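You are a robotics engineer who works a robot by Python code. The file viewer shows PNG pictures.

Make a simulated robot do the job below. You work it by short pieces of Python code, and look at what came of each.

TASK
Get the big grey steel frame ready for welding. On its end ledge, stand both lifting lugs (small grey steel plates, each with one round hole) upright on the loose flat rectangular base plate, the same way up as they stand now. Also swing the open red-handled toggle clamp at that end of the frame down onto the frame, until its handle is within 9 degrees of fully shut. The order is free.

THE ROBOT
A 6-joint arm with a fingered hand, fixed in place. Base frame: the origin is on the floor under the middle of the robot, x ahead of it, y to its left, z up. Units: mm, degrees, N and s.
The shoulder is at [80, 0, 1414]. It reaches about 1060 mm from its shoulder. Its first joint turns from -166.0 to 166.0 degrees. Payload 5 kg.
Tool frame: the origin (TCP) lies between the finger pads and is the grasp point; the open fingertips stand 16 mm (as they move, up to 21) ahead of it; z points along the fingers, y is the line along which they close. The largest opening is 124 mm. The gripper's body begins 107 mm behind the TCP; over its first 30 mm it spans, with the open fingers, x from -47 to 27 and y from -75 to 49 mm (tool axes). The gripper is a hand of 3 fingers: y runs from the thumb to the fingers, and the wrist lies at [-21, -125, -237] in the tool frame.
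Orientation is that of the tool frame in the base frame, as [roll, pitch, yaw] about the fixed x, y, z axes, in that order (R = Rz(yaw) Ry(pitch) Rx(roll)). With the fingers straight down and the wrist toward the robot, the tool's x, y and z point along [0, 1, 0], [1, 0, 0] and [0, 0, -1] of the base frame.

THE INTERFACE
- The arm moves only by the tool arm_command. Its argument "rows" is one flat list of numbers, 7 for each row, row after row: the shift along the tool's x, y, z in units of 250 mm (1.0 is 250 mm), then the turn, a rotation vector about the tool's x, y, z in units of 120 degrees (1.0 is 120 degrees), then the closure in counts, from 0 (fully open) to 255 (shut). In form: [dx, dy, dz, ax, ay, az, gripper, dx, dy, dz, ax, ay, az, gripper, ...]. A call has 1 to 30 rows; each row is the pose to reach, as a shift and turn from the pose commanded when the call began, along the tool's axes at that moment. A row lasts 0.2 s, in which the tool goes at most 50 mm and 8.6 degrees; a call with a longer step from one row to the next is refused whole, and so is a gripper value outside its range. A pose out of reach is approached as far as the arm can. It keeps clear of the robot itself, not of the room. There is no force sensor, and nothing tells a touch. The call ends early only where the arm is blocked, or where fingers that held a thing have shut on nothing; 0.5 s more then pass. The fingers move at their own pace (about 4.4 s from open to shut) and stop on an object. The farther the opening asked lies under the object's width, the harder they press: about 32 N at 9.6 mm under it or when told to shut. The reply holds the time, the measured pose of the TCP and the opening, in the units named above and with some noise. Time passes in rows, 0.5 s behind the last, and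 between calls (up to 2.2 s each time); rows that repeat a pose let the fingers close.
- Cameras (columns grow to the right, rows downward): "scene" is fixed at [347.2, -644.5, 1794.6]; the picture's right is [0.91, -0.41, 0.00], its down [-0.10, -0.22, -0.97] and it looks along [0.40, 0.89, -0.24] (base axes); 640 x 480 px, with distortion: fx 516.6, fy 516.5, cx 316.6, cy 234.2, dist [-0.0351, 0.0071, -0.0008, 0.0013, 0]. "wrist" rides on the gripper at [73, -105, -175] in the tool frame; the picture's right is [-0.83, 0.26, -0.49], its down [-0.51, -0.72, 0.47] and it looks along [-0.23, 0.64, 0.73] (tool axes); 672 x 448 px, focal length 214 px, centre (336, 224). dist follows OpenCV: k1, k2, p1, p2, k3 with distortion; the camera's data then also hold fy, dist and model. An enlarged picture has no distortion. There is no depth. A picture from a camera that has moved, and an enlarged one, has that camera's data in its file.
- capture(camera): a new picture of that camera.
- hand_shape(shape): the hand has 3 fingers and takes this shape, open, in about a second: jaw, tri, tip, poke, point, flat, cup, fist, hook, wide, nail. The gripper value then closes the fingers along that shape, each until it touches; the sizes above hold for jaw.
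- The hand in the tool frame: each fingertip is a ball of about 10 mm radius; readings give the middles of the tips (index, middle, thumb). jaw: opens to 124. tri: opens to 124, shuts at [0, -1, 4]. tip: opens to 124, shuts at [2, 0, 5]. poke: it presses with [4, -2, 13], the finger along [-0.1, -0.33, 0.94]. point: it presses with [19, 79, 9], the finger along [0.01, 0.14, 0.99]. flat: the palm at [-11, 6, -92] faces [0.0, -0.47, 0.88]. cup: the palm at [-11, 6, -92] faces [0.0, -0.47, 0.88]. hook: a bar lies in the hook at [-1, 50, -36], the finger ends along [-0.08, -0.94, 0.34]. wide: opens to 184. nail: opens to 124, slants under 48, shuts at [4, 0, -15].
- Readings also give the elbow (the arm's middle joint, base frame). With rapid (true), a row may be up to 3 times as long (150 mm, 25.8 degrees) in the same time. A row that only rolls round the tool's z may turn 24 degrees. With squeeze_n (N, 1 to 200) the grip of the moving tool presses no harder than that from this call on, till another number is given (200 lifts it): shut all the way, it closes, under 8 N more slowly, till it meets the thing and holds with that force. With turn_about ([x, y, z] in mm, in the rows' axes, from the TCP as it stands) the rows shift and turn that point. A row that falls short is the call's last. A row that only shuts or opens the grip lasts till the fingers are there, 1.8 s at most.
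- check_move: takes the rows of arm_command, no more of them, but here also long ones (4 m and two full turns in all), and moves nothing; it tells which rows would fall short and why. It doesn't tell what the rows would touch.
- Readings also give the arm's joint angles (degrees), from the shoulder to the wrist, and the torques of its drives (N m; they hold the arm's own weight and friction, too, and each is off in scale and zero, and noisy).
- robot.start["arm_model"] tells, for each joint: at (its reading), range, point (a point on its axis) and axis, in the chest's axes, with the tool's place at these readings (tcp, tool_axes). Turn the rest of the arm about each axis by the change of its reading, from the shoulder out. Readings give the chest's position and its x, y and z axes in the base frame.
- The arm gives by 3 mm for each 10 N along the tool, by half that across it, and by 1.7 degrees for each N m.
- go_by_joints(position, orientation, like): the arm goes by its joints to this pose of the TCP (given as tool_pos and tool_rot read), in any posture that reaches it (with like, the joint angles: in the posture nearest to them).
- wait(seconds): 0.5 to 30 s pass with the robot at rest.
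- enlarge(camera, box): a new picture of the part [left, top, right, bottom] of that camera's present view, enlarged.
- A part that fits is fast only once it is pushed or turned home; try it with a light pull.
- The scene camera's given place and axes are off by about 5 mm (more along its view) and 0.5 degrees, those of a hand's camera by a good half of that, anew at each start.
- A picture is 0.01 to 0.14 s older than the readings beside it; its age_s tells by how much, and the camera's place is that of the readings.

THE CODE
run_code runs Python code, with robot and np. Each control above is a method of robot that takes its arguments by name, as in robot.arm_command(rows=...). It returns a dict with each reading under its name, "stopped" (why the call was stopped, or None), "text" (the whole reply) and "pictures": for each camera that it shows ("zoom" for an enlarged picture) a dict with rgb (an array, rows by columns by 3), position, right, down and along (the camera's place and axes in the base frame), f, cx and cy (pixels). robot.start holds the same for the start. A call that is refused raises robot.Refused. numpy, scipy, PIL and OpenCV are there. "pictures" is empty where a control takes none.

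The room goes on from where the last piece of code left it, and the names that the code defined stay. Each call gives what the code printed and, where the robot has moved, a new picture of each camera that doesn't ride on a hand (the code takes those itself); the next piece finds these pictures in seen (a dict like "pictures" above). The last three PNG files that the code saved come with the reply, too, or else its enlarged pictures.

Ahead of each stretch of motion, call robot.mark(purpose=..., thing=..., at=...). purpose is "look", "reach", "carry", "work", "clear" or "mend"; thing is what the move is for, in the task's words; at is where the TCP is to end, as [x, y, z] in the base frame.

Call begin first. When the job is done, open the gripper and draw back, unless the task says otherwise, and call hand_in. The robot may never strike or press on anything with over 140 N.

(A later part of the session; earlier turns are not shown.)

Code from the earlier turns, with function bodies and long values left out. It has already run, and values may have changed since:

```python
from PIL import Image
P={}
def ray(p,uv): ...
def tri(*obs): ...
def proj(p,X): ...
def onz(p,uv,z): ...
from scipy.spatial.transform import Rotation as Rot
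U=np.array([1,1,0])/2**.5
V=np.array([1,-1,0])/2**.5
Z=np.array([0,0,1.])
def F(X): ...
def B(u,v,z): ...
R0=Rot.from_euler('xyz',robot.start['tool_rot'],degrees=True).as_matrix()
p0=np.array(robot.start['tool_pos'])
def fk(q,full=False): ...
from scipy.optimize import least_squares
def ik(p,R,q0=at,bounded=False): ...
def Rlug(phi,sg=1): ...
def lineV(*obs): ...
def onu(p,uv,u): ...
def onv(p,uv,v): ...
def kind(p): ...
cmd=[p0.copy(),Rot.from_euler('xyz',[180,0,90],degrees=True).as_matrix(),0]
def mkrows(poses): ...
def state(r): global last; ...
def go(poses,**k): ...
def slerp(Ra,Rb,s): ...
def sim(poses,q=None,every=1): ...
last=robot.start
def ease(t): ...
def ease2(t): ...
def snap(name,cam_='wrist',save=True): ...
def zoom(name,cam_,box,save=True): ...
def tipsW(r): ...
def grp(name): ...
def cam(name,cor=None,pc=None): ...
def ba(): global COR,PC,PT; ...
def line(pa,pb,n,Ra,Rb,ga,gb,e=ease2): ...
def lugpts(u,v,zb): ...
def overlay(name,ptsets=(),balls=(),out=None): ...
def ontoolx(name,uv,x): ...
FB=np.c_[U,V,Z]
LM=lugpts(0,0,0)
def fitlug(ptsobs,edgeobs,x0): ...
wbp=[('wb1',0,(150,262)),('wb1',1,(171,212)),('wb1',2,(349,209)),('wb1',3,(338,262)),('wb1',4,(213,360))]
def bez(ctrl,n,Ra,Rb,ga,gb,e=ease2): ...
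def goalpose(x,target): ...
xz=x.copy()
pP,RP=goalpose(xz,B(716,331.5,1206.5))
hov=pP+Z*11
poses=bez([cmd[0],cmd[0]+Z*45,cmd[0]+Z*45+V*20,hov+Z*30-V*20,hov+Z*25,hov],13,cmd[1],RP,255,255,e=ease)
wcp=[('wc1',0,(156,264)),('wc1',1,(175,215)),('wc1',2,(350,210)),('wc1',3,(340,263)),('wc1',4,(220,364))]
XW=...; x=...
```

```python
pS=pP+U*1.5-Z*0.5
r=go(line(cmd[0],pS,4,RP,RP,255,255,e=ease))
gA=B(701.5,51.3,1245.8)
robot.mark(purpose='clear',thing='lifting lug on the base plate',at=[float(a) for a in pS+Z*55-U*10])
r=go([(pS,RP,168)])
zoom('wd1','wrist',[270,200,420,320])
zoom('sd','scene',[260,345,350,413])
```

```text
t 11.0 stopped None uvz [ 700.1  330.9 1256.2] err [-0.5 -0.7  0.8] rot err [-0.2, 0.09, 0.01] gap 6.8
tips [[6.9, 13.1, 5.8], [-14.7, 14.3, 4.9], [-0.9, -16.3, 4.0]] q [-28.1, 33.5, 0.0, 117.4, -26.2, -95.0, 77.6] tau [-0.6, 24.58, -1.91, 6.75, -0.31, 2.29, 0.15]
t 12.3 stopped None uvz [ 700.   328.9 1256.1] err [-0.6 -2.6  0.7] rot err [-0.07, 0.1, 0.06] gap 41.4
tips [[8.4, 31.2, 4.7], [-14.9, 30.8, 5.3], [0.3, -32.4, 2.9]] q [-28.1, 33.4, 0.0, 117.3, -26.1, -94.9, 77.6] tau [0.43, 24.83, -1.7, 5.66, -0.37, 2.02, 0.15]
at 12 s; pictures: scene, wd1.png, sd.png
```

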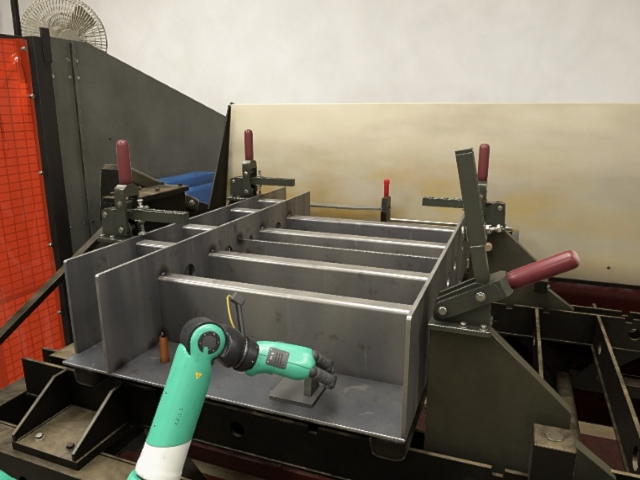

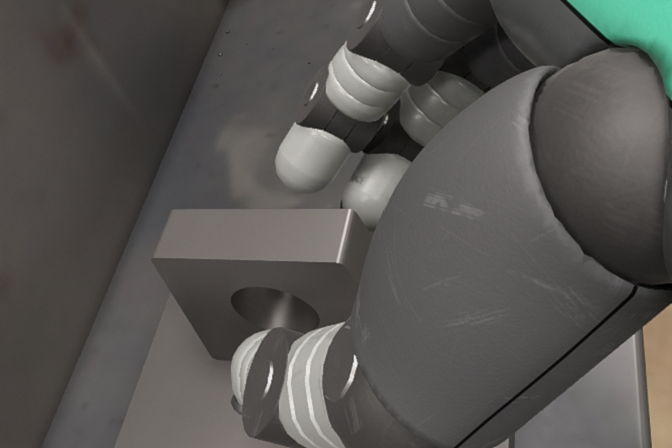

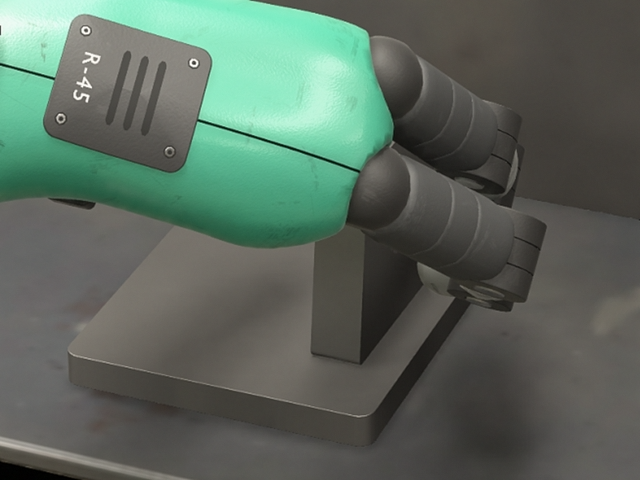

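```python
xB,_=fitlug([('wd1',0,(152,258)),('wd1',1,(172,210)),('wd1',2,(350,208)),('wd1',3,(341,262)),('wd1',4,(213,358)),('sd',7,(311,353)),('sd',6,(360,363))],[('sd',7,3,(314,246)),('sd',6,2,(365,240))],[716,331,1206])
gA=B(700.2,51.2,1245.5)
def through(wps,n,Ra,Rb,ga,gb,rad=25,e=ease):
    # polyline with rounded corners
    wps=[np.array(w_,float) for w_ in wps];C=[wps[0]]
    rads=rad if hasattr(rad,'__len__') else [rad]*(len(wps)-2)
    for a,b,c,rd in zip(wps,wps[1:],wps[2:],rads):
        d1=min(rd,np.linalg.norm(b-a)*.5);d2=min(2*rd,np.linalg.norm(c-b)*.5)
        if np.linalg.norm(b-a)>np.linalg.norm(c-b): d1=min(2*rd,np.linalg.norm(b-a)*.5);d2=min(rd,np.linalg.norm(c-b)*.5)
        p1=b+(a-b)/np.linalg.norm(a-b)*d1;p2=b+(c-b)/np.linalg.norm(c-b)*d2
        C+=[(1-t)**2*p1+2*t*(1-t)*b+t*t*p2 for t in np.linspace(0,1,40)]
    C=np.array(C+[wps[-1]]);L=np.r_[0,np.cumsum(np.linalg.norm(np.diff(C,axis=0),axis=1))];out=[]
    for i in range(1,n+1):
        s=e(i/n);out.append((np.array([np.interp(s*L[-1],L,C[:,k]) for k in range(3)]),slerp(Ra,Rb,s),ga+(gb-ga)*i/n))
    return out
poses=through([cmd[0],B(682,331,1312),B(686,51.2,1308),gA],18,RP,RP,168,168,rad=22)
sim(poses)
robot.mark(purpose='reach',thing='second lifting lug',at=[float(a) for a in gA])
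r=go(poses+[(gA,RP,255)])
zoom('we1','wrist',[270,200,420,320])
zoom('se','scene',[160,320,250,388])
snap('we')
```

```text
lug base uvz [ 714.5  331.5 1208.2] rot about U,V,Z [-0.6  0.1 -0.9] res [-0.6  0.1 -1.  -0.5  2.   0.2 -1.  -0.   0.6  0.4  0.  -0.1  0.   0.3
 -0.8  0.4]
0 [ 699.5  331.5 1258.6] step 3.4 0.0 [-27.9  33.8   0.  117.5 -26.  -95.4  77.4] 0.0 elb [ 308.7  134.  1091.4] wr [ 511.1  196.2 1394.9] 168
1 [ 696.5  331.4 1267.8] step 9.7 0.0 [-27.8  34.6   0.  118.  -26.  -96.7  76.8] 0.0 elb [ 313.1  135.8 1095.3] wr [ 508.   196.1 1404.1] 168
2 [ 691.8  331.3 1282.2] step 15.2 0.0 [-27.7  36.    0.  118.9 -26.  -98.7  75.7] 0.0 elb [ 320.2  138.8 1102. ] wr [ 503.3  195.9 1418.5] 168
3 [ 685.8  328.2 1300.5] step 19.5 0.0 [ -27.8   37.9    0.   120.   -26.4 -101.4   74.5] 0.0 elb [ 329.8  141.  1110.9] wr [ 497.3  192.8 1436.8] 168
4 [ 682.8  307.3 1310.2] step 23.2 0.0 [ -30.3   38.5    0.   121.4  -28.7 -103.6   74.2] 0.0 elb [ 336.5  130.3 1114.3] wr [ 494.3  171.9 1446.5] 168
5 [ 682.7  280.4 1311.3] step 26.9 0.0 [ -33.6   38.3    0.   122.5  -31.7 -104.9   74.8] 0.0 elb [ 339.1  113.7 1113.1] wr [ 494.2  145.1 1447.6] 168
6 [ 683.1  251.2 1310.9] step 29.3 0.0 [ -37.3   38.     0.   123.3  -35.  -106.    75.6] 0.0 elb [ 340.4   94.9 1111.4] wr [ 494.7  115.8 1447.2] 168
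7 [ 683.6  220.3 1310.4] step 30.8 0.0 [ -41.3   37.7    0.   123.8  -38.5 -106.9   76.5] 0.0 elb [ 341.2   75.  1110.3] wr [ 495.1   84.9 1446.8] 168
8 [ 684.   188.7 1310. ] step 31.6 0.0 [ -45.4   37.6    0.   123.9  -42.1 -107.8   77.5] 0.0 elb [ 341.4   54.4 1109.8] wr [ 495.5   53.3 1446.3] 168
9 [ 684.5  157.1 1309.5] step 31.6 0.0 [ -49.5   37.7    0.   123.6  -45.7 -108.5   78.7] 0.0 elb [ 340.7   34.  1110.1] wr [ 496.    21.7 1445.8] 168
10 [ 684.9  126.2 1309.1] step 30.8 0.0 [ -53.5   37.9    0.   122.9  -49.  -109.1   80. ] 0.0 elb [ 339.5   14.3 1111. ] wr [ 496.4   -9.1 1445.4] 168
11 [ 685.3   96.9 1308.7] step 29.3 0.0 [ -57.2   38.2    0.   121.9  -52.  -109.6   81.4] 0.0 elb [ 337.8   -4.1 1112.6] wr [ 496.9  -38.4 1445. ] 168
12 [ 686.3   70.3 1305.8] step 26.9 0.0 [ -60.4   38.3    0.   120.6  -54.4 -109.8   83.2] 0.0 elb [ 334.4  -20.1 1113.1] wr [ 497.8  -65.1 1442.1] 168
13 [ 689.6   52.1 1292.3] step 22.8 0.0 [ -62.5   37.1    0.   119.2  -55.4 -109.    85.8] 0.0 elb [ 325.7  -28.1 1107.4] wr [ 501.1  -83.2 1428.6] 168
14 [ 693.9   51.2 1273. ] step 19.8 0.0 [ -62.4   35.1    0.   118.4  -54.6 -107.4   88.2] 0.0 elb [ 315.2  -24.5 1097.6] wr [ 505.5  -84.2 1409.4] 168
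15 [ 697.3   51.2 1258.2] step 15.2 0.0 [ -62.3   33.6    0.   117.8  -54.  -106.1   90. ] 0.0 elb [ 307.3  -21.5 1090.5] wr [ 508.8  -84.2 1394.6] 168
16 [ 699.4   51.2 1248.8] step 9.7 0.0 [ -62.2   32.7    0.   117.3  -53.6 -105.2   91.2] 0.0 elb [ 302.4  -19.6 1086.3] wr [ 511.   -84.2 1385.1] 168
17 [ 700.2   51.2 1245.5] step 3.4 0.0 [ -62.2   32.3    0.   117.1  -53.5 -104.9   91.6] 0.0 elb [ 300.7  -18.9 1084.9] wr [ 511.7  -84.2 1381.8] 168
t 19.0 stopped None uvz [ 702.2   50.8 1245.8] err [ 2.  -0.4  0.3] rot err [-0.05, -0.3, -0.04] gap 9.3
tips [[12.7, 11.2, 5.2], [-15.1, 13.9, 4.7], [0.5, -17.1, 3.3]] q [-62.2, 32.7, 0.0, 116.8, -53.5, -104.9, 91.5] tau [-0.1, 26.74, -1.44, 6.37, -1.24, 2.88, 0.26]
at 19 s; pictures: scene, we1.png, se.png, we.png
```

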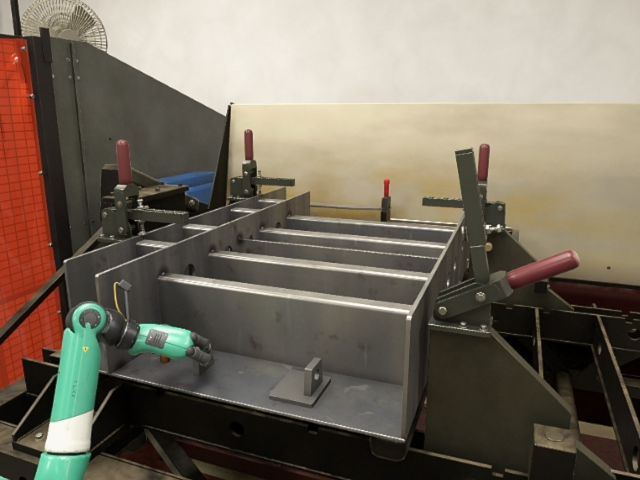

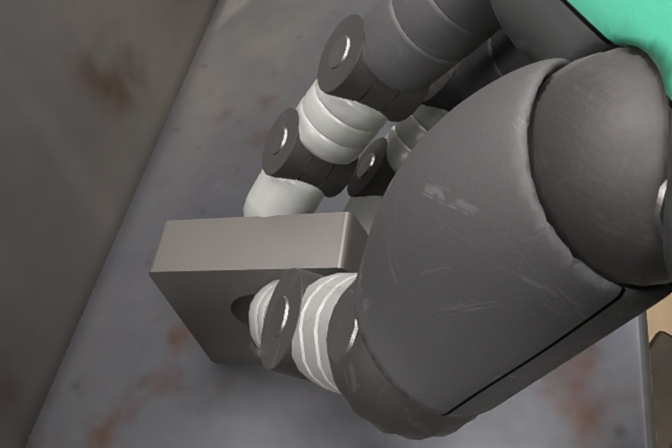

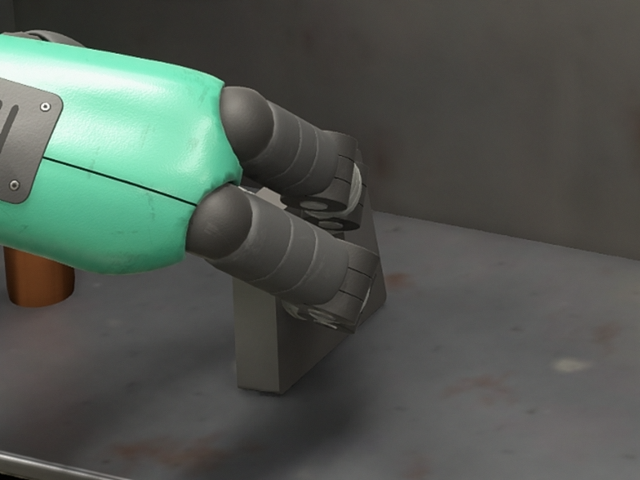

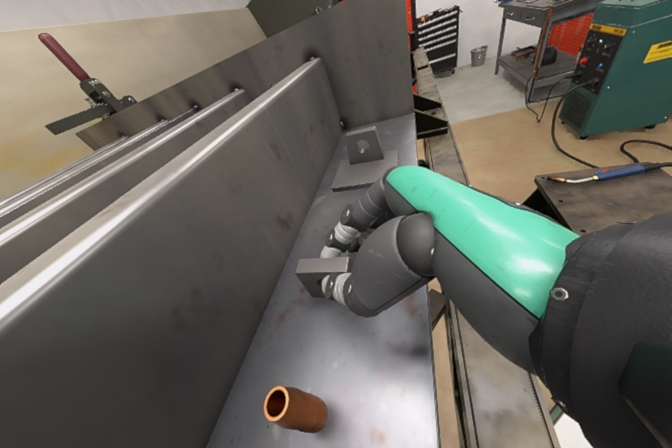

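```python
wep=[('we1',0,(150,272)),('we1',1,(168,221)),('we1',2,(349,212)),('we1',3,(340,267)),('we1',4,(213,363))]
x,_=fitlug(wep,[],[716,51,1196])
x,XW=fitlug(wep+[('se',7,(238,386)),('se',6,(280,393)),('se',5,(386,299)),('se',1,(362,151))],[('se',7,3,(234,282)),('se',6,2,(276,300))],[716,51,1196])
print([F(t) for t in tipsW(last)])
overlay('we1',[XW],tipsW(last));overlay('se',[XW],tipsW(last))
zoom('se2','scene',[260,345,350,413])
```

```text
lug base uvz [ 719.1   52.4 1195.8] rot about U,V,Z [-2.7  0.1  2.2] res [ 0.7 -0.8 -1.2  0.1 -0.4  0.5  0.5 -0.   0.4  0.2]
lug base uvz [ 717.8   51.3 1196.9] rot about U,V,Z [-2.4 -0.3  1.7] res [ 0.4 -0.8 -0.9 -0.1  0.4  0.8  0.7  0.6  1.6  1.6 -0.6  0.1 -0.8 -0.6
  1.3 -0.3  0.3 -1.6 -1.1 -1.2]
[array([ 713.7,   62.6, 1252.1]), array([ 695.2,   64.3, 1231.3]), array([ 705.9,   33.9, 1244. ])]
at 19 s; pictures: we1_o.png, se_o.png, se2.png
```

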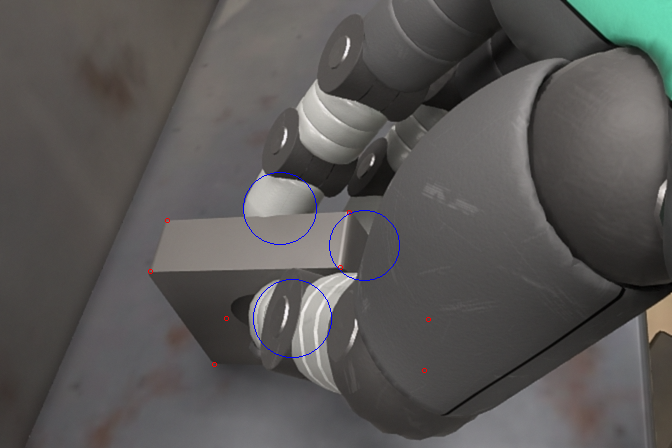

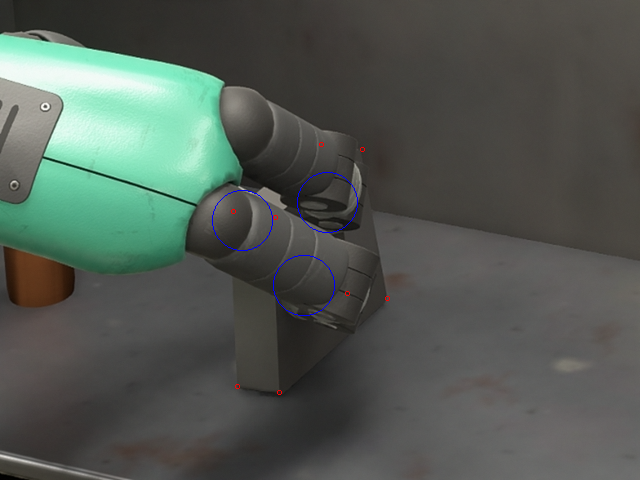

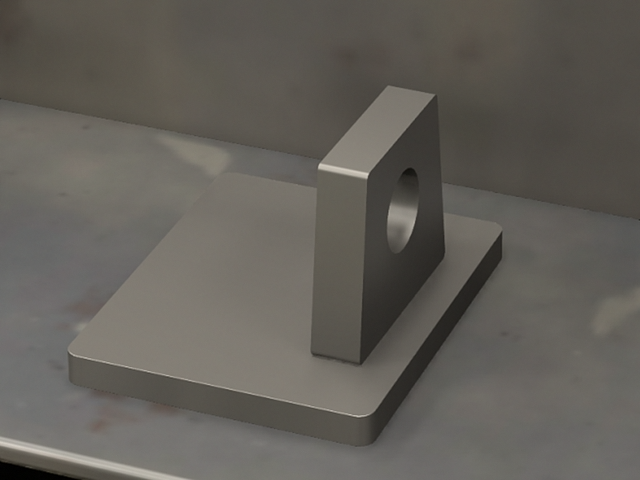

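```python
rr=robot.enlarge(camera='wrist',box=[270,200,420,320])
print(rr['text'])
a=rr['pictures']['zoom']['rgb'].astype(float);b=P['we1']['rgb'].astype(float)
Image.fromarray(np.clip(abs(a-b)*4,0,255).astype('uint8')).save('diff.png')
zoom('we2','wrist',[295,225,385,285])
zoom('we3','wrist',[270,0,400,60])
```

```text
3.73 times; it has an f, cx and cy of its own
at 19 s; pictures: diff.png, we2.png, we3.png
```

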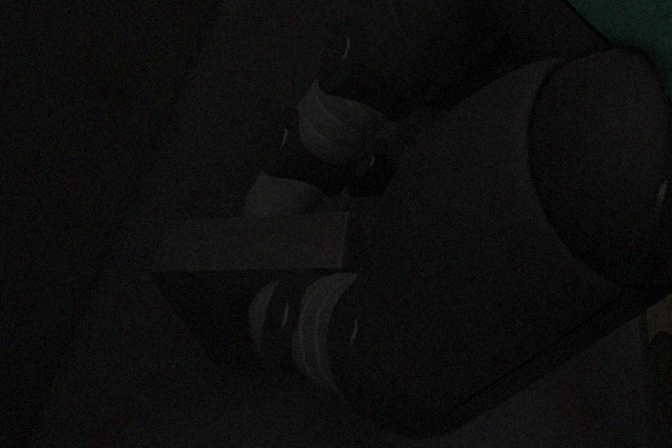

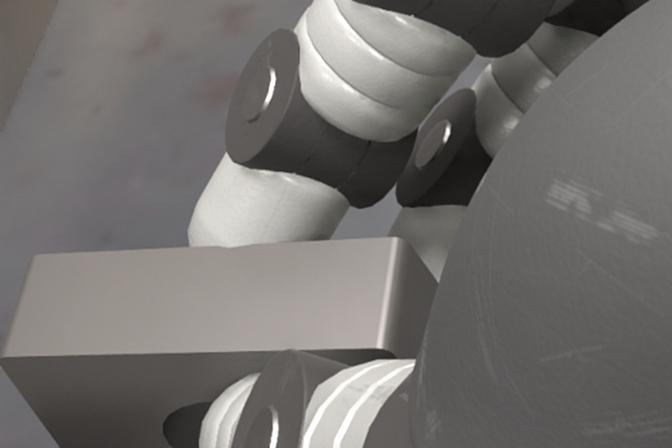

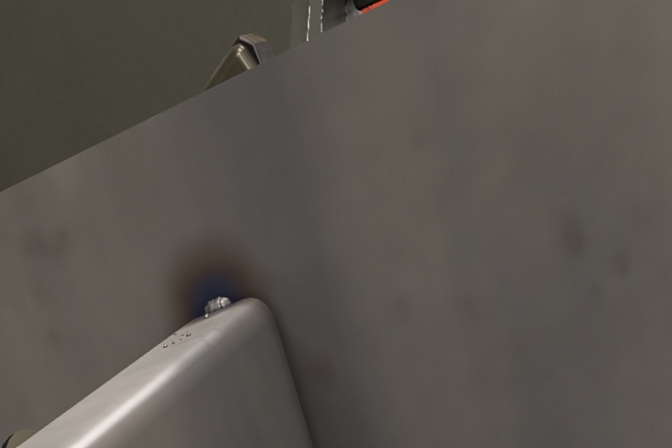

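```python
pP2,RP2=goalpose(x,B(715,271,1206.5))
robot.mark(purpose='carry',thing='second lifting lug onto the base plate',at=[float(a) for a in pP2])
r=go([(cmd[0]+Z*h,RP,255) for h in (2.5,6,9)])
zoom('wf1','wrist',[270,200,420,320])
zoom('sf','scene',[160,320,250,388])
```

```text
t 19.9 stopped None uvz [ 702.8   50.6 1255.1] err [ 2.6 -0.6  0.6] rot err [-0.13, -0.01, -0.01] gap 8.7
tips [[5.7, 13.7, 5.3], [-14.9, 12.0, 3.9], [1.0, -17.1, 2.7]] q [-62.2, 33.7, 0.0, 116.9, -53.8, -105.4, 90.5] tau [0.47, 26.95, -1.82, 6.28, -1.11, 2.66, 0.25]
at 20 s; pictures: scene, wf1.png, sf.png
```

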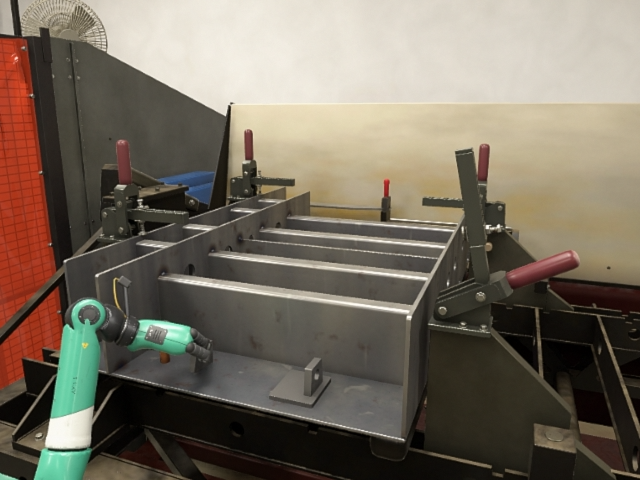

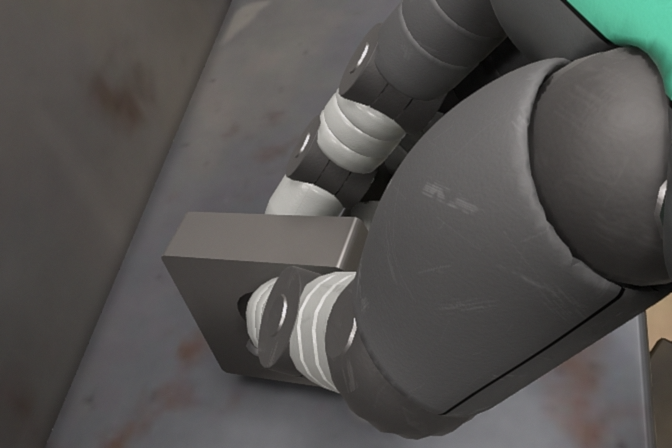

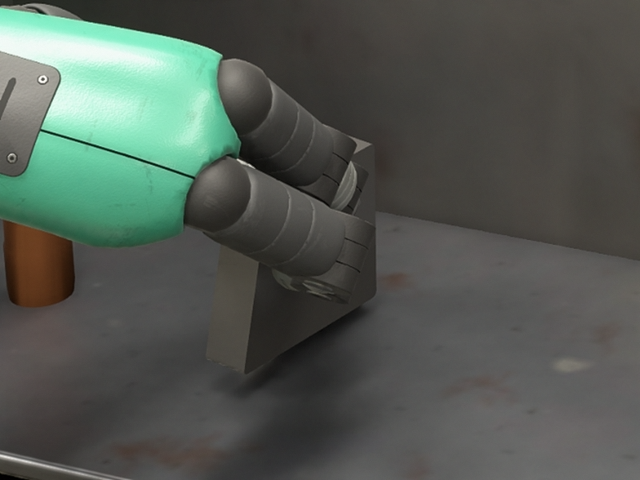

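```python
wfp=[('wf1',0,(162,257)),('wf1',1,(189,212)),('wf1',2,(358,217)),('wf1',3,(340,267)),('wf1',4,(225,372))]
x,_=fitlug(wfp,[],[716,51,1196])
x,XW=fitlug(wfp+[('sf',7,(206,359)),('sf',6,(245,374)),('sf',5,(375,296)),('sf',1,(374,144))],[('sf',7,3,(220,246)),('sf',6,2,(258,266))],[716,51,1196])
print([F(t) for t in tipsW(last)]);print([F(a) for a in XW[4:]])
Rl=Rot.from_rotvec(np.radians(FB@x[3:])).as_matrix()
print('tips in lug',[F(Rl.T@(t-FB@x[:3])) for t in tipsW(last)])
overlay('wf1',[XW],tipsW(last));overlay('sf',[XW],tipsW(last))
```

```text
lug base uvz [ 713.    44.4 1205.4] rot about U,V,Z [ 5.5 -3.2 -5.3] res [ 0.9 -0.9 -1.4  0.4  0.3  0.3 -0.2  0.   0.3  0.1]
lug base uvz [ 714.    45.5 1203.6] rot about U,V,Z [ 5.5 -3.1 -5.3] res [ 2.2 -0.7 -0.4  1.1 -0.3  1.  -0.6  0.2  0.8 -0.7 -0.1 -0.8 -0.9 -0.8
 -0.2 -1.5 -1.4  0.6 -1.8 -1.5]
[array([ 709.8,   64.7, 1256.1]), array([ 695.6,   62.2, 1241.2]), array([ 706.4,   33.6, 1254.1])]
[array([ 749.1,   40.7, 1202.3]), array([ 747.5,   56.6, 1200.8]), array([ 678.9,   50.3, 1204.9]), array([ 680.5,   34.5, 1206.4])]
tips in lug [array([-5.6, 14.5, 53.9]), array([-19.1,  14.8,  38.1]), array([-11.6, -15.8,  48.6])]
at 20 s; pictures: wf1_o.png, sf_o.png
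```

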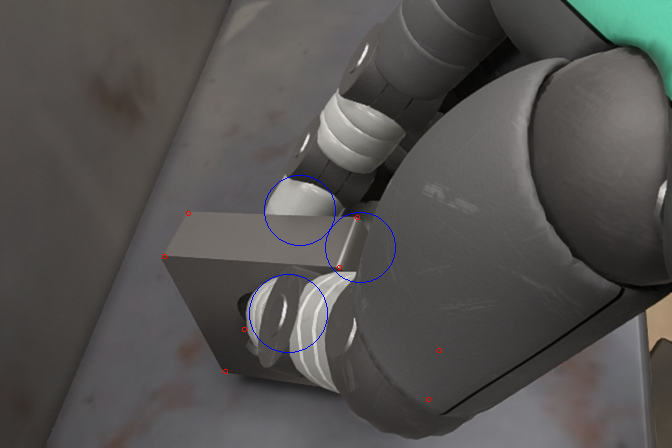

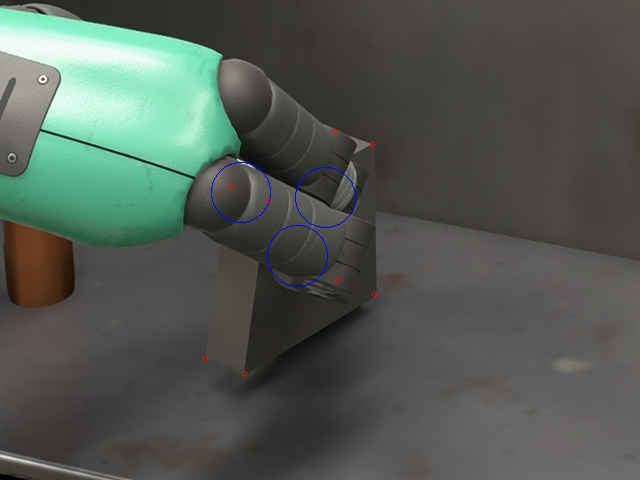

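```python
xz=x.copy();xz[4]=-1.5;xz[0]-=1.5
hov,RP2=goalpose(xz,B(714,271,1206.5+10))
print(F(hov))
poses=through([cmd[0],cmd[0]+Z*28+V*8,hov+Z*14-V*14,hov],13,cmd[1],RP2,255,255,rad=25)
sim(poses,every=2)
r=go(poses)
zoom('wg1','wrist',[270,200,420,320])
zoom('sg','scene',[260,345,350,413])
```

```text
[ 700.7  272.9 1267.5]
0 [ 700.2   52.3 1258.4] step 4.1 0.1 [ -62.1   33.8    0.   117.4  -53.8 -105.7   90.1] 0.0 elb [ 308.5  -20.7 1091.2] wr [ 511.4  -83.  1394.4] 255
2 [ 700.2   69.2 1278.5] step 16.6 0.6 [ -60.1   35.4    0.   118.7  -52.7 -106.    86.5] 0.0 elb [ 319.7  -14.4 1098.9] wr [ 509.6  -65.5 1412.4] 255
4 [ 700.3  115.8 1282.2] step 25.1 0.8 [ -54.4   34.4    0.   121.   -48.1 -103.9   82.9] 0.0 elb [ 320.2   12.9 1094.3] wr [ 506.6  -18.  1412.6] 255
6 [ 700.5  170.5 1281.9] step 27.7 0.9 [ -47.4   33.2    0.   122.7  -41.8 -100.8   79.5] 0.0 elb [ 316.6   45.8 1088.6] wr [ 503.1   38.1 1408.2] 255
8 [ 700.6  222.6 1281.5] step 25.1 0.8 [-40.5  32.5   0.  123.1 -35.5 -97.5  76.4] 0.0 elb [ 312.    76.7 1085.4] wr [ 499.9   91.6 1403.9] 255
10 [ 700.7  261.2 1277.1] step 17.2 0.6 [-35.4  31.7   0.  122.6 -30.6 -94.4  74.5] 0.0 elb [ 305.    98.7 1082.2] wr [ 497.5  131.4 1396.6] 255
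12 [ 700.7  272.9 1267.5] step 4.1 0.1 [-33.8  30.5   0.  122.2 -29.1 -92.4  74.4] 0.0 elb [ 296.7  104.  1076.8] wr [ 496.6  143.6 1385.8] 255
t 23.4 stopped None uvz [ 702.   272.  1265.5] err [ 1.3 -1.  -2. ] rot err [0.08, -0.03, -0.02] gap 7.6
tips [[2.8, 13.2, 4.6], [-16.3, 11.9, 3.6], [-2.9, -17.0, 2.6]] q [-34.0, 30.7, 0.0, 122.1, -29.2, -92.5, 74.5] tau [0.2, 25.76, -1.37, 7.46, -0.62, 2.96, 0.33]
at 23 s; pictures: scene, wg1.png, sg.png
```

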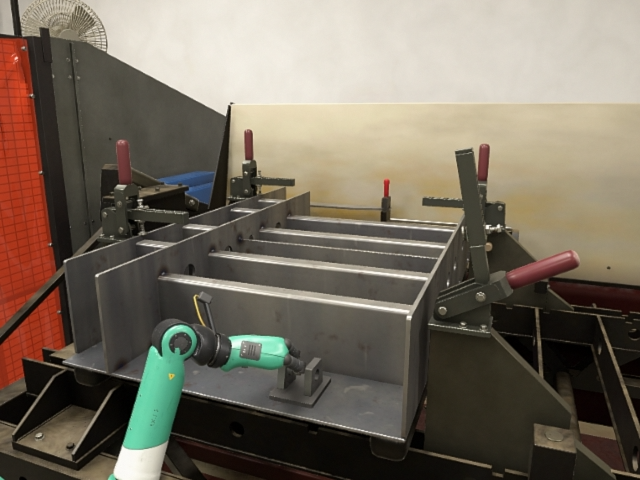

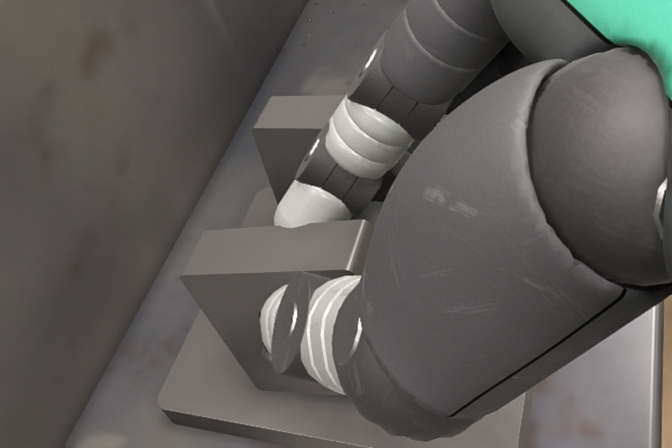

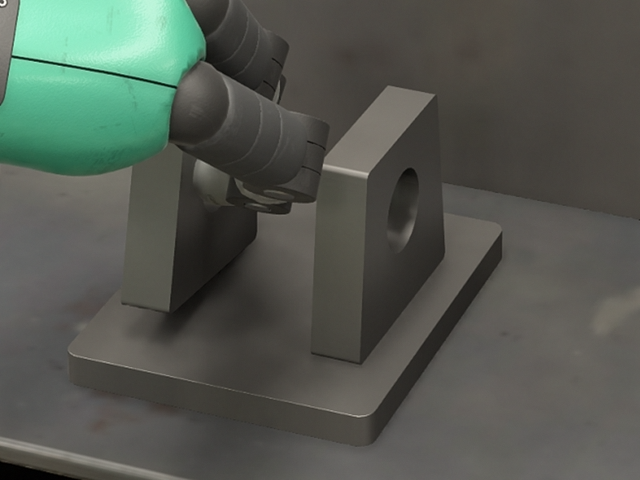

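```python
wgp=[('wg1',0,(180,276)),('wg1',1,(204,231)),('wg1',2,(365,220)),('wg1',3,(349,269)),('wg1',4,(259,389))]
x,_=fitlug(wgp,[],[716,271,1216])
x,XW=fitlug(wgp+[('sg',7,(121,304)),('sg',6,(169,312)),('sg',5,(257,238))],[('sg',7,3,(132,170)),('sg',6,2,(183,155))],[716,271,1216])
print([F(t) for t in tipsW(last)]);print([F(a) for a in XW[4:]])
Rl=Rot.from_rotvec(np.radians(FB@x[3:])).as_matrix()
print('tips in lug',[F(Rl.T@(t-FB@x[:3])) for t in tipsW(last)])
overlay('wg1',[XW,lugpts(715.5,331.5,1206.5)],tipsW(last));overlay('sg',[XW,lugpts(715.5,331.5,1206.5)],tipsW(last))
```

```text
lug base uvz [ 705.3  271.7 1211.6] rot about U,V,Z [-0.5 -8.3  0.9] res [ 0.8 -0.4 -0.7  0.3  0.3 -0.5 -0.3  0.5 -0.   0.1]
lug base uvz [ 705.1  271.8 1211.8] rot about U,V,Z [-0.6 -8.6  0.7] res [ 0.8 -0.4 -0.6  0.3 -0.2 -0.8 -1.1  0.3  0.9 -0.1 -0.3  0.3 -0.2  1.6
 -0.3 -1.5 -0.4  0.3]
[array([ 707.8,  285. , 1266.1]), array([ 695.2,  285.5, 1251.7]), array([ 701.6,  255.4, 1260. ])]
[array([ 739.1,  263.3, 1206.5]), array([ 739.3,  279.3, 1206.7]), array([ 671.1,  280.2, 1217. ]), array([ 670.9,  264.2, 1216.8])]
tips in lug [array([-5.5, 13.7, 54. ]), array([-15.9,  13.9,  37.9]), array([-10.4, -16. ,  47.4])]
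at 23 s; pictures: wg1_o.png, sg_o.png
```

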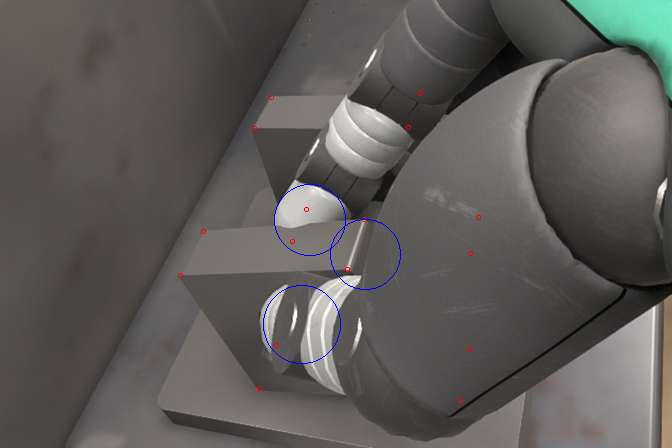

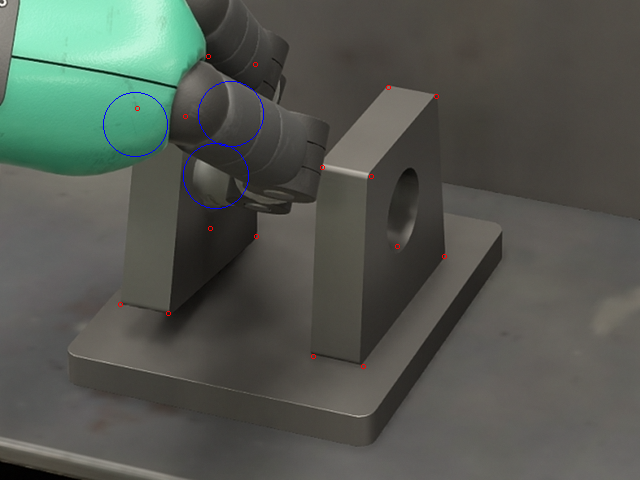

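```python
Rfix=Rot.from_rotvec(np.radians(FB@np.array([0.5,7.0,-0.7]))).as_matrix()
R3=Rfix@cmd[1];pa=cmd[0].copy();Ra=cmd[1].copy()
poses=[]
for s,h in zip((.2,.55,.85,1,1),(0,1,3.5,7,9)):
    poses.append((pa+U*2*s-V*0.7*s-Z*h,slerp(Ra,R3,s),255))
r=go(poses)
zoom('wh1','wrist',[270,200,420,320])
zoom('sh','scene',[260,345,350,413])
```

```text
t 24.7 stopped None uvz [ 702.1  271.2 1259.4] err [-0.6 -1.1  0.9] rot err [0.26, -0.05, 0.13] gap 7.6
tips [[2.8, 13.2, 4.6], [-16.3, 11.9, 3.6], [0.0, -17.4, 3.1]] q [-33.9, 25.8, 0.0, 123.5, -28.8, -84.4, 81.1] tau [0.53, 23.6, -1.77, 8.12, -0.48, 2.78, 0.26]
at 25 s; pictures: scene, wh1.png, sh.png
```

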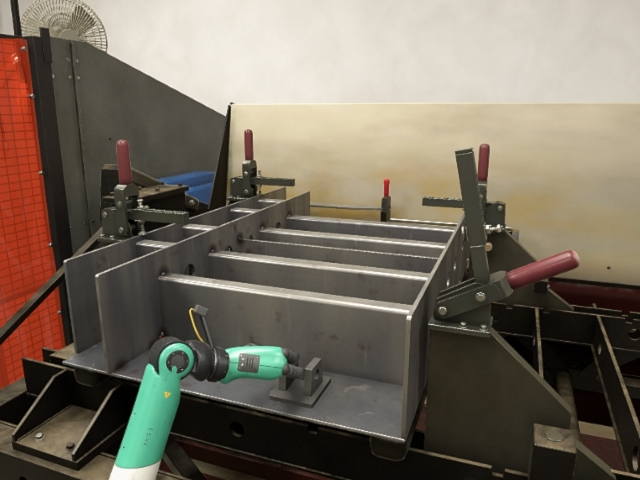

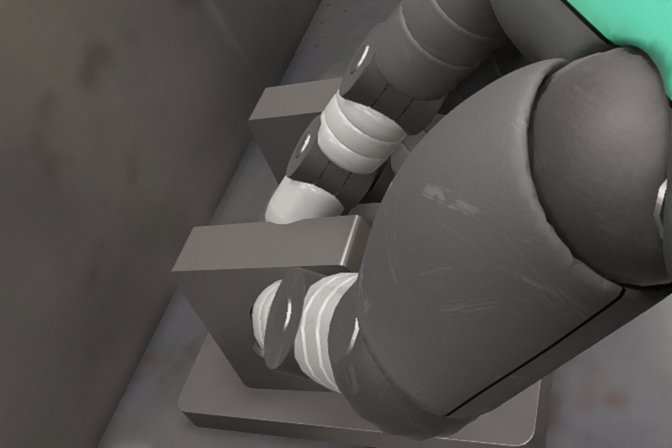

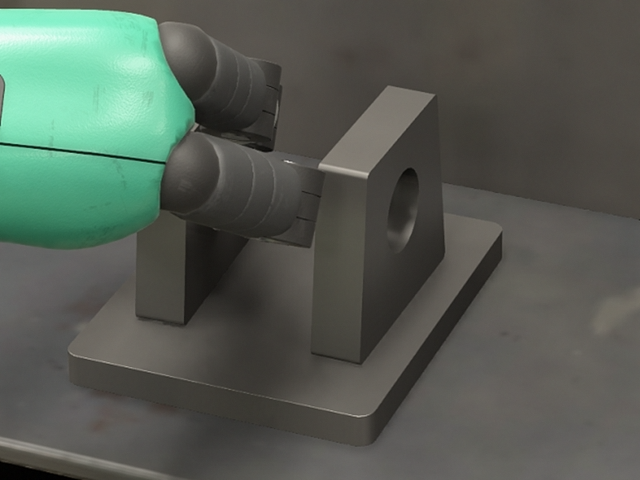

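```python
whp=[('wh1',0,(172,271)),('wh1',1,(194,226)),('wh1',2,(360,215)),('wh1',3,(344,265)),('wh1',4,(246,386))]
x,XW=fitlug(whp+[('sh',7,(135,316)),('sh',6,(184,324))],[('sh',7,3,(138,234)),('sh',6,2,(187,222)),('sh',6,5,(247,241))],[716,271,1216])
print([F(t) for t in tipsW(last)]);print([F(a) for a in XW[4:]])
zoom('sh2','scene',[283,352,323,392])
Rm=Rot.from_euler('xyz',last['tool_rot'],degrees=True).as_matrix();pm=np.array(last['tool_pos'])
J=[pm+Rm@np.array(t) for t in [(-17,33,-37),(6,33,-37),(-16,23,-6),(5,23,-6)]]
print([F(j) for j in J])
overlay('sh2',[],J)
```

```text
lug base uvz [ 714.7  271.2 1207.5] rot about U,V,Z [-0.3  0.7  2.1] res [-1.7 -0.1 -2.   0.  -0.8 -1.4  0.  -1.3 -0.7 -1.2 -0.1  2.6 -0.9  3.5
  1.2  1.3 -0.4]
[array([ 707.7,  284.2, 1260.5]), array([ 696.9,  284.5, 1244.7]), array([ 704.5,  253.9, 1256.3])]
[array([ 748.9,  262. , 1207.9]), array([ 749.4,  277.9, 1208. ]), array([ 680.5,  280.4, 1207.1]), array([ 679.9,  264.4, 1207.1])]
[array([ 662.2,  304.3, 1267. ]), array([ 674.1,  302.4, 1286.6]), array([ 689. ,  295.2, 1250.9]), array([ 699.9,  293.5, 1268.7])]
at 25 s; pictures: sh2.png, sh2_o.png
```

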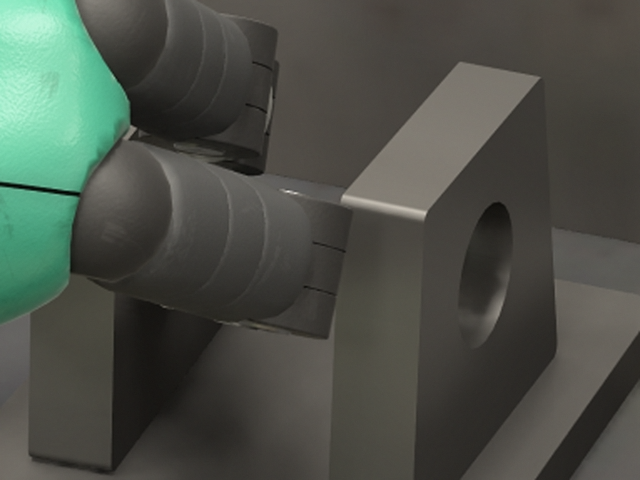

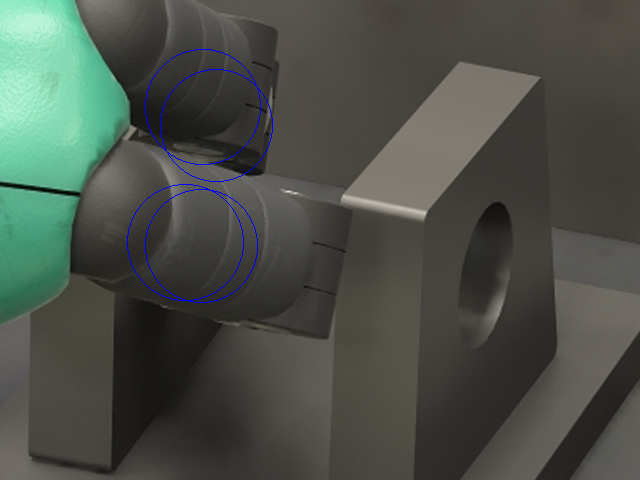

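```python
def toolpose(name):
    # tool pose from the wrist camera's given pose
    p=P[name];Mc=np.c_[p['right'],p['down'],p['along']];q=P['w0'];M0=np.c_[q['right'],q['down'],q['along']]
    R=Mc@np.linalg.inv(M0)@R0;t0=R0.T@(np.array(q['position'])-p0);return np.array(p['position'])-R@t0,R
def tray(name,uv,wname):
    o,d=ray(cam(name),uv);p,R=toolpose(wname);return R.T@(o-p),R.T@d
def tx(name,uv,wname,x):
    o,d=tray(name,uv,wname);return o+d*(x-o[0])/d[0]
mM=tx('s5',(390,76),'w0',-18);mP=tx('s5',(490,203),'w0',-29);mD=tx('s5',(497,294),'w0',-27);mT=tx('s5',(472,341),'w0',-16)
iP=tx('s5',(414,215),'w0',-2);iD=tx('s5',(442,289),'w0',-2)
print('middle',mM,mP,mD,mT,'index',iP,iD)
print([np.linalg.norm((a-b)[1:]) for a,b in ((mM,mP),(mP,mD),(mD,mT),(iP,iD))])
o,d=tray('sh2',(280,260),'wh1')
for z in (-50,-40,-30,-20,-10):
    X=o+d*(z-o[2])/d[2];print(X,np.linalg.norm((X-mM)[1:]),F(pm+Rm@X))
o,d=tray('sh2',(125,213),'wh1');print('MCP',o+d*(mM[2]-o[2])/d[2])
print('lugB corner in tool',Rm.T@(B(688.3,323.5,1265.5)-pm),Rm.T@(B(686,323.5,1245.5)-pm))
a=P['sh']['rgb'].astype(float);b=P['se2']['rgb'].astype(float)
Image.fromarray(np.clip(abs(a-b)*5,0,255).astype('uint8')).save('diff.png')
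zoom('wh2','wrist',[320,195,410,255])
zoom('sh3','scene',[296,360,314,374])
```

```text
middle [-18.   40.5 -97.8] [-29.   76.3 -49.2] [-27.   78.9 -13.5] [-16.   71.5   5.7] index [ -2.   53.  -43.9] [ -2.   63.8 -14.3]
[np.float64(60.353681772460995), np.float64(35.78606256969062), np.float64(20.62028961152988), np.float64(31.461679811581302)]
[-15.9  54.3 -50. ] 49.7176139636144 [ 652.   324.9 1276.6]
[-15.5  50.2 -40. ] 58.587893740948935 [ 660.6  321.2 1271.3]
[-15.1  46.2 -30. ] 68.01303708862213 [ 669.3  317.5 1266.1]
[-14.8  42.2 -20. ] 77.79162487882408 [ 678.   313.7 1260.9]
[-14.4  38.1 -10. ] 87.80565104142727 [ 686.7  310.  1255.7]
MCP [-12.8  45.4 -97.8]
lugB corner in tool [ -6.3  52.4 -13.3] [-24.5  50.7  -4.9]
at 25 s; pictures: diff.png, wh2.png, sh3.png
```

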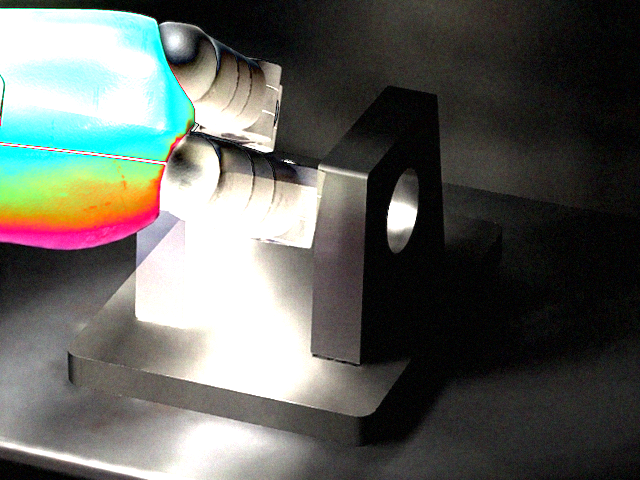

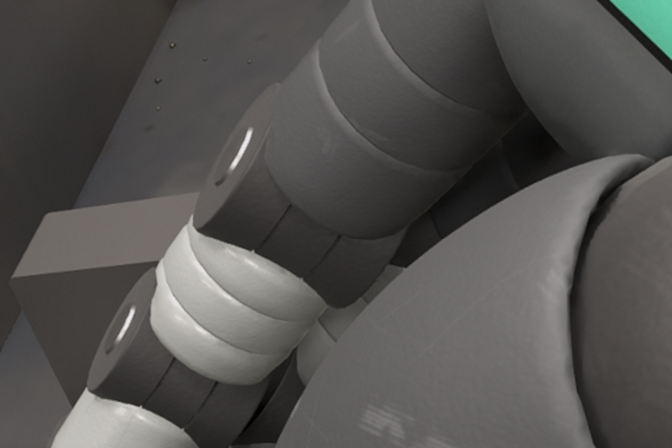

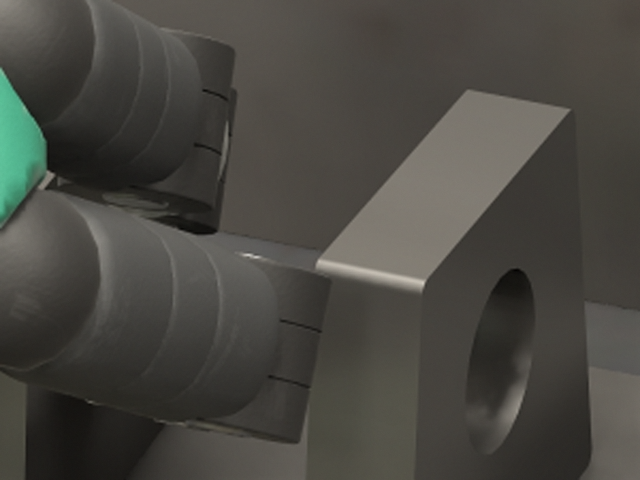

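```python
robot.mark(purpose='clear',thing='second lifting lug on the base plate',at=[float(a) for a in cmd[0]-U*45+Z*45])
r=go([(cmd[0],cmd[1],204)])
zoom('wi1','wrist',[270,200,420,320])
zoom('si','scene',[260,345,350,413])
for nm,uv in [('near plate outer',(305,80)),('near plate inner',(287,80)),('far plate inner',(211,100)),('far plate outer',(196,105))]:
    print(nm,[F(onv(cam('wa3'),uv,v)) for v in (620,650)])
for nm,uv in [('bar near',(262,132)),('bar far',(241,137)),('bar near up',(252,0)),('bar far up',(205,0))]:
    print(nm,[F(onv(cam('wa3'),uv,v)) for v in (635,655)])
zoom('si2','scene',[495,240,595,315])
```

```text
t 26.2 stopped None uvz [ 702.   271.1 1259.5] err [-0.7 -1.1  1. ] rot err [0.17, 0.07, 0.06] gap 24.9
tips [[8.2, 21.8, 5.3], [-14.7, 22.8, 5.4], [0.4, -23.4, 4.0]] q [-33.9, 25.8, 0.0, 123.5, -28.8, -84.4, 81.2] tau [0.79, 22.0, -1.43, 5.67, -0.5, 2.23, 0.04]
near plate outer [array([ 717.2,  620. , 1463.6]), array([ 723.2,  650. , 1463.1])]
near plate inner [array([ 726.4,  620. , 1466.6]), array([ 733. ,  650. , 1466.3])]
far plate inner [array([ 769.2,  620. , 1472.2]), array([ 777.9,  650. , 1472.1])]
far plate outer [array([ 778.1,  620. , 1472.9]), array([ 787.3,  650. , 1472.9])]
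bar near [array([ 749.2,  635. , 1450. ]), array([ 754.2,  655. , 1449.3])]
bar far [array([ 761.7,  635. , 1451.7]), array([ 767.1,  655. , 1451. ])]
bar near up [array([ 739.5,  635. , 1501.9]), array([ 744.1,  655. , 1502.8])]
bar far up [array([ 763.7,  635. , 1510.2]), array([ 769.2,  655. , 1511.4])]
at 26 s; pictures: scene, wi1.png, si.png, si2.png
```

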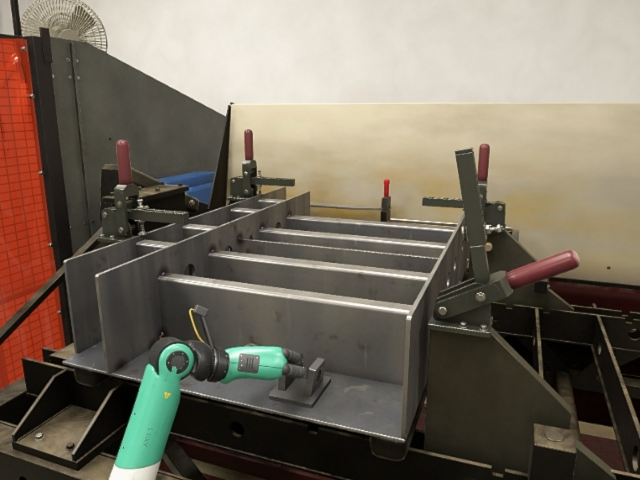

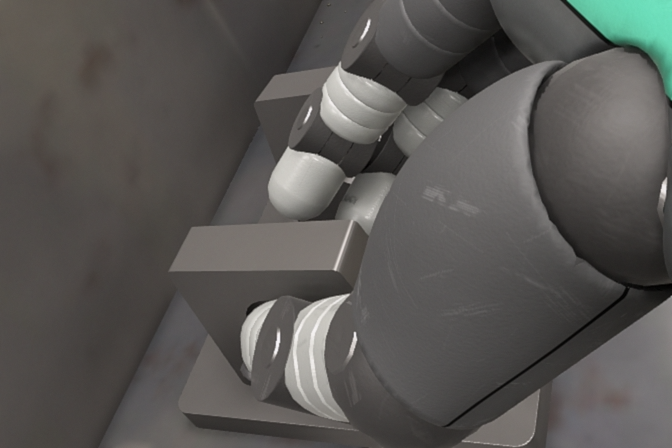

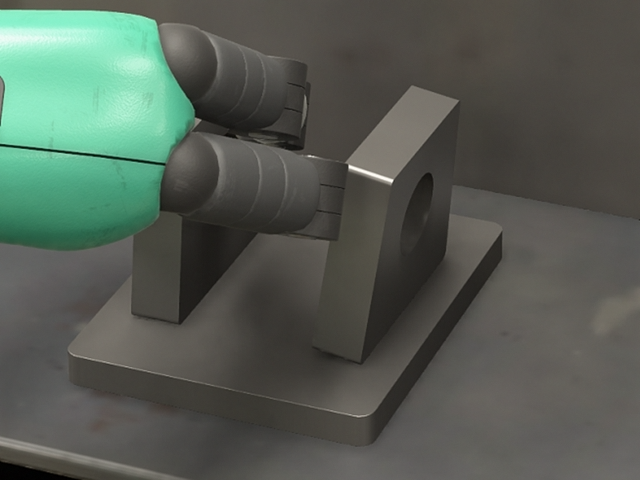

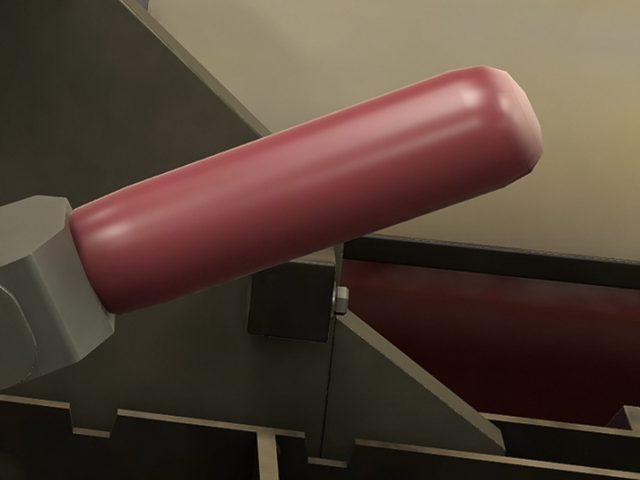

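```python
xb,_=fitlug([('si',0,(413,85)),('si',1,(460,101)),('si',2,(392,183)),('si',3,(346,165)),('si',7,(312,344)),('si',6,(361,363)),('si',5,(445,256)),('wi1',0,(254,104)),('wi1',1,(273,76))],[],[716,331,1207])
pa=cmd[0].copy()
robot.mark(purpose='clear',thing='lifting lugs on the base plate',at=[float(a) for a in pa+B(-44,-2,22)])
poses=[(pa+B(*d),cmd[1],204) for d in [(-1.5,-.8,0),(-4,-1.6,0),(-7,-2,0),(-11,-2,0),(-15,-2,.5),(-20,-2,2),(-27,-2,6),(-36,-2,13),(-44,-2,22)]]
r=go(poses)
zoom('wj1','wrist',[250,200,430,340])
zoom('sj','scene',[260,345,350,413])
```

```text
lug base uvz [ 715.6  331.2 1208.1] rot about U,V,Z [ 7.7 -0.1 -1.1] res [ 0.2  0.7  0.5  0.2  1.6 -1.9 -1.5 -0.4 -0.5  3.2 -1.1  1.5 -0.1 -0.8
 -1.6 -2.  -1.1  0.2]
t 28.4 stopped None uvz [ 659.   268.6 1281.9] err [ 0.2 -1.6  1.4] rot err [0.27, 0.05, 0.13] gap 24.7
tips [[9.3, 21.4, 5.0], [-15.8, 22.7, 5.5], [0.4, -23.4, 4.0]] q [-33.0, 25.0, 0.0, 131.3, -27.8, -90.4, 77.5] tau [-0.24, 20.48, -1.4, 5.45, -0.34, 2.14, -0.04]
at 28 s; pictures: scene, wj1.png, sj.png
```

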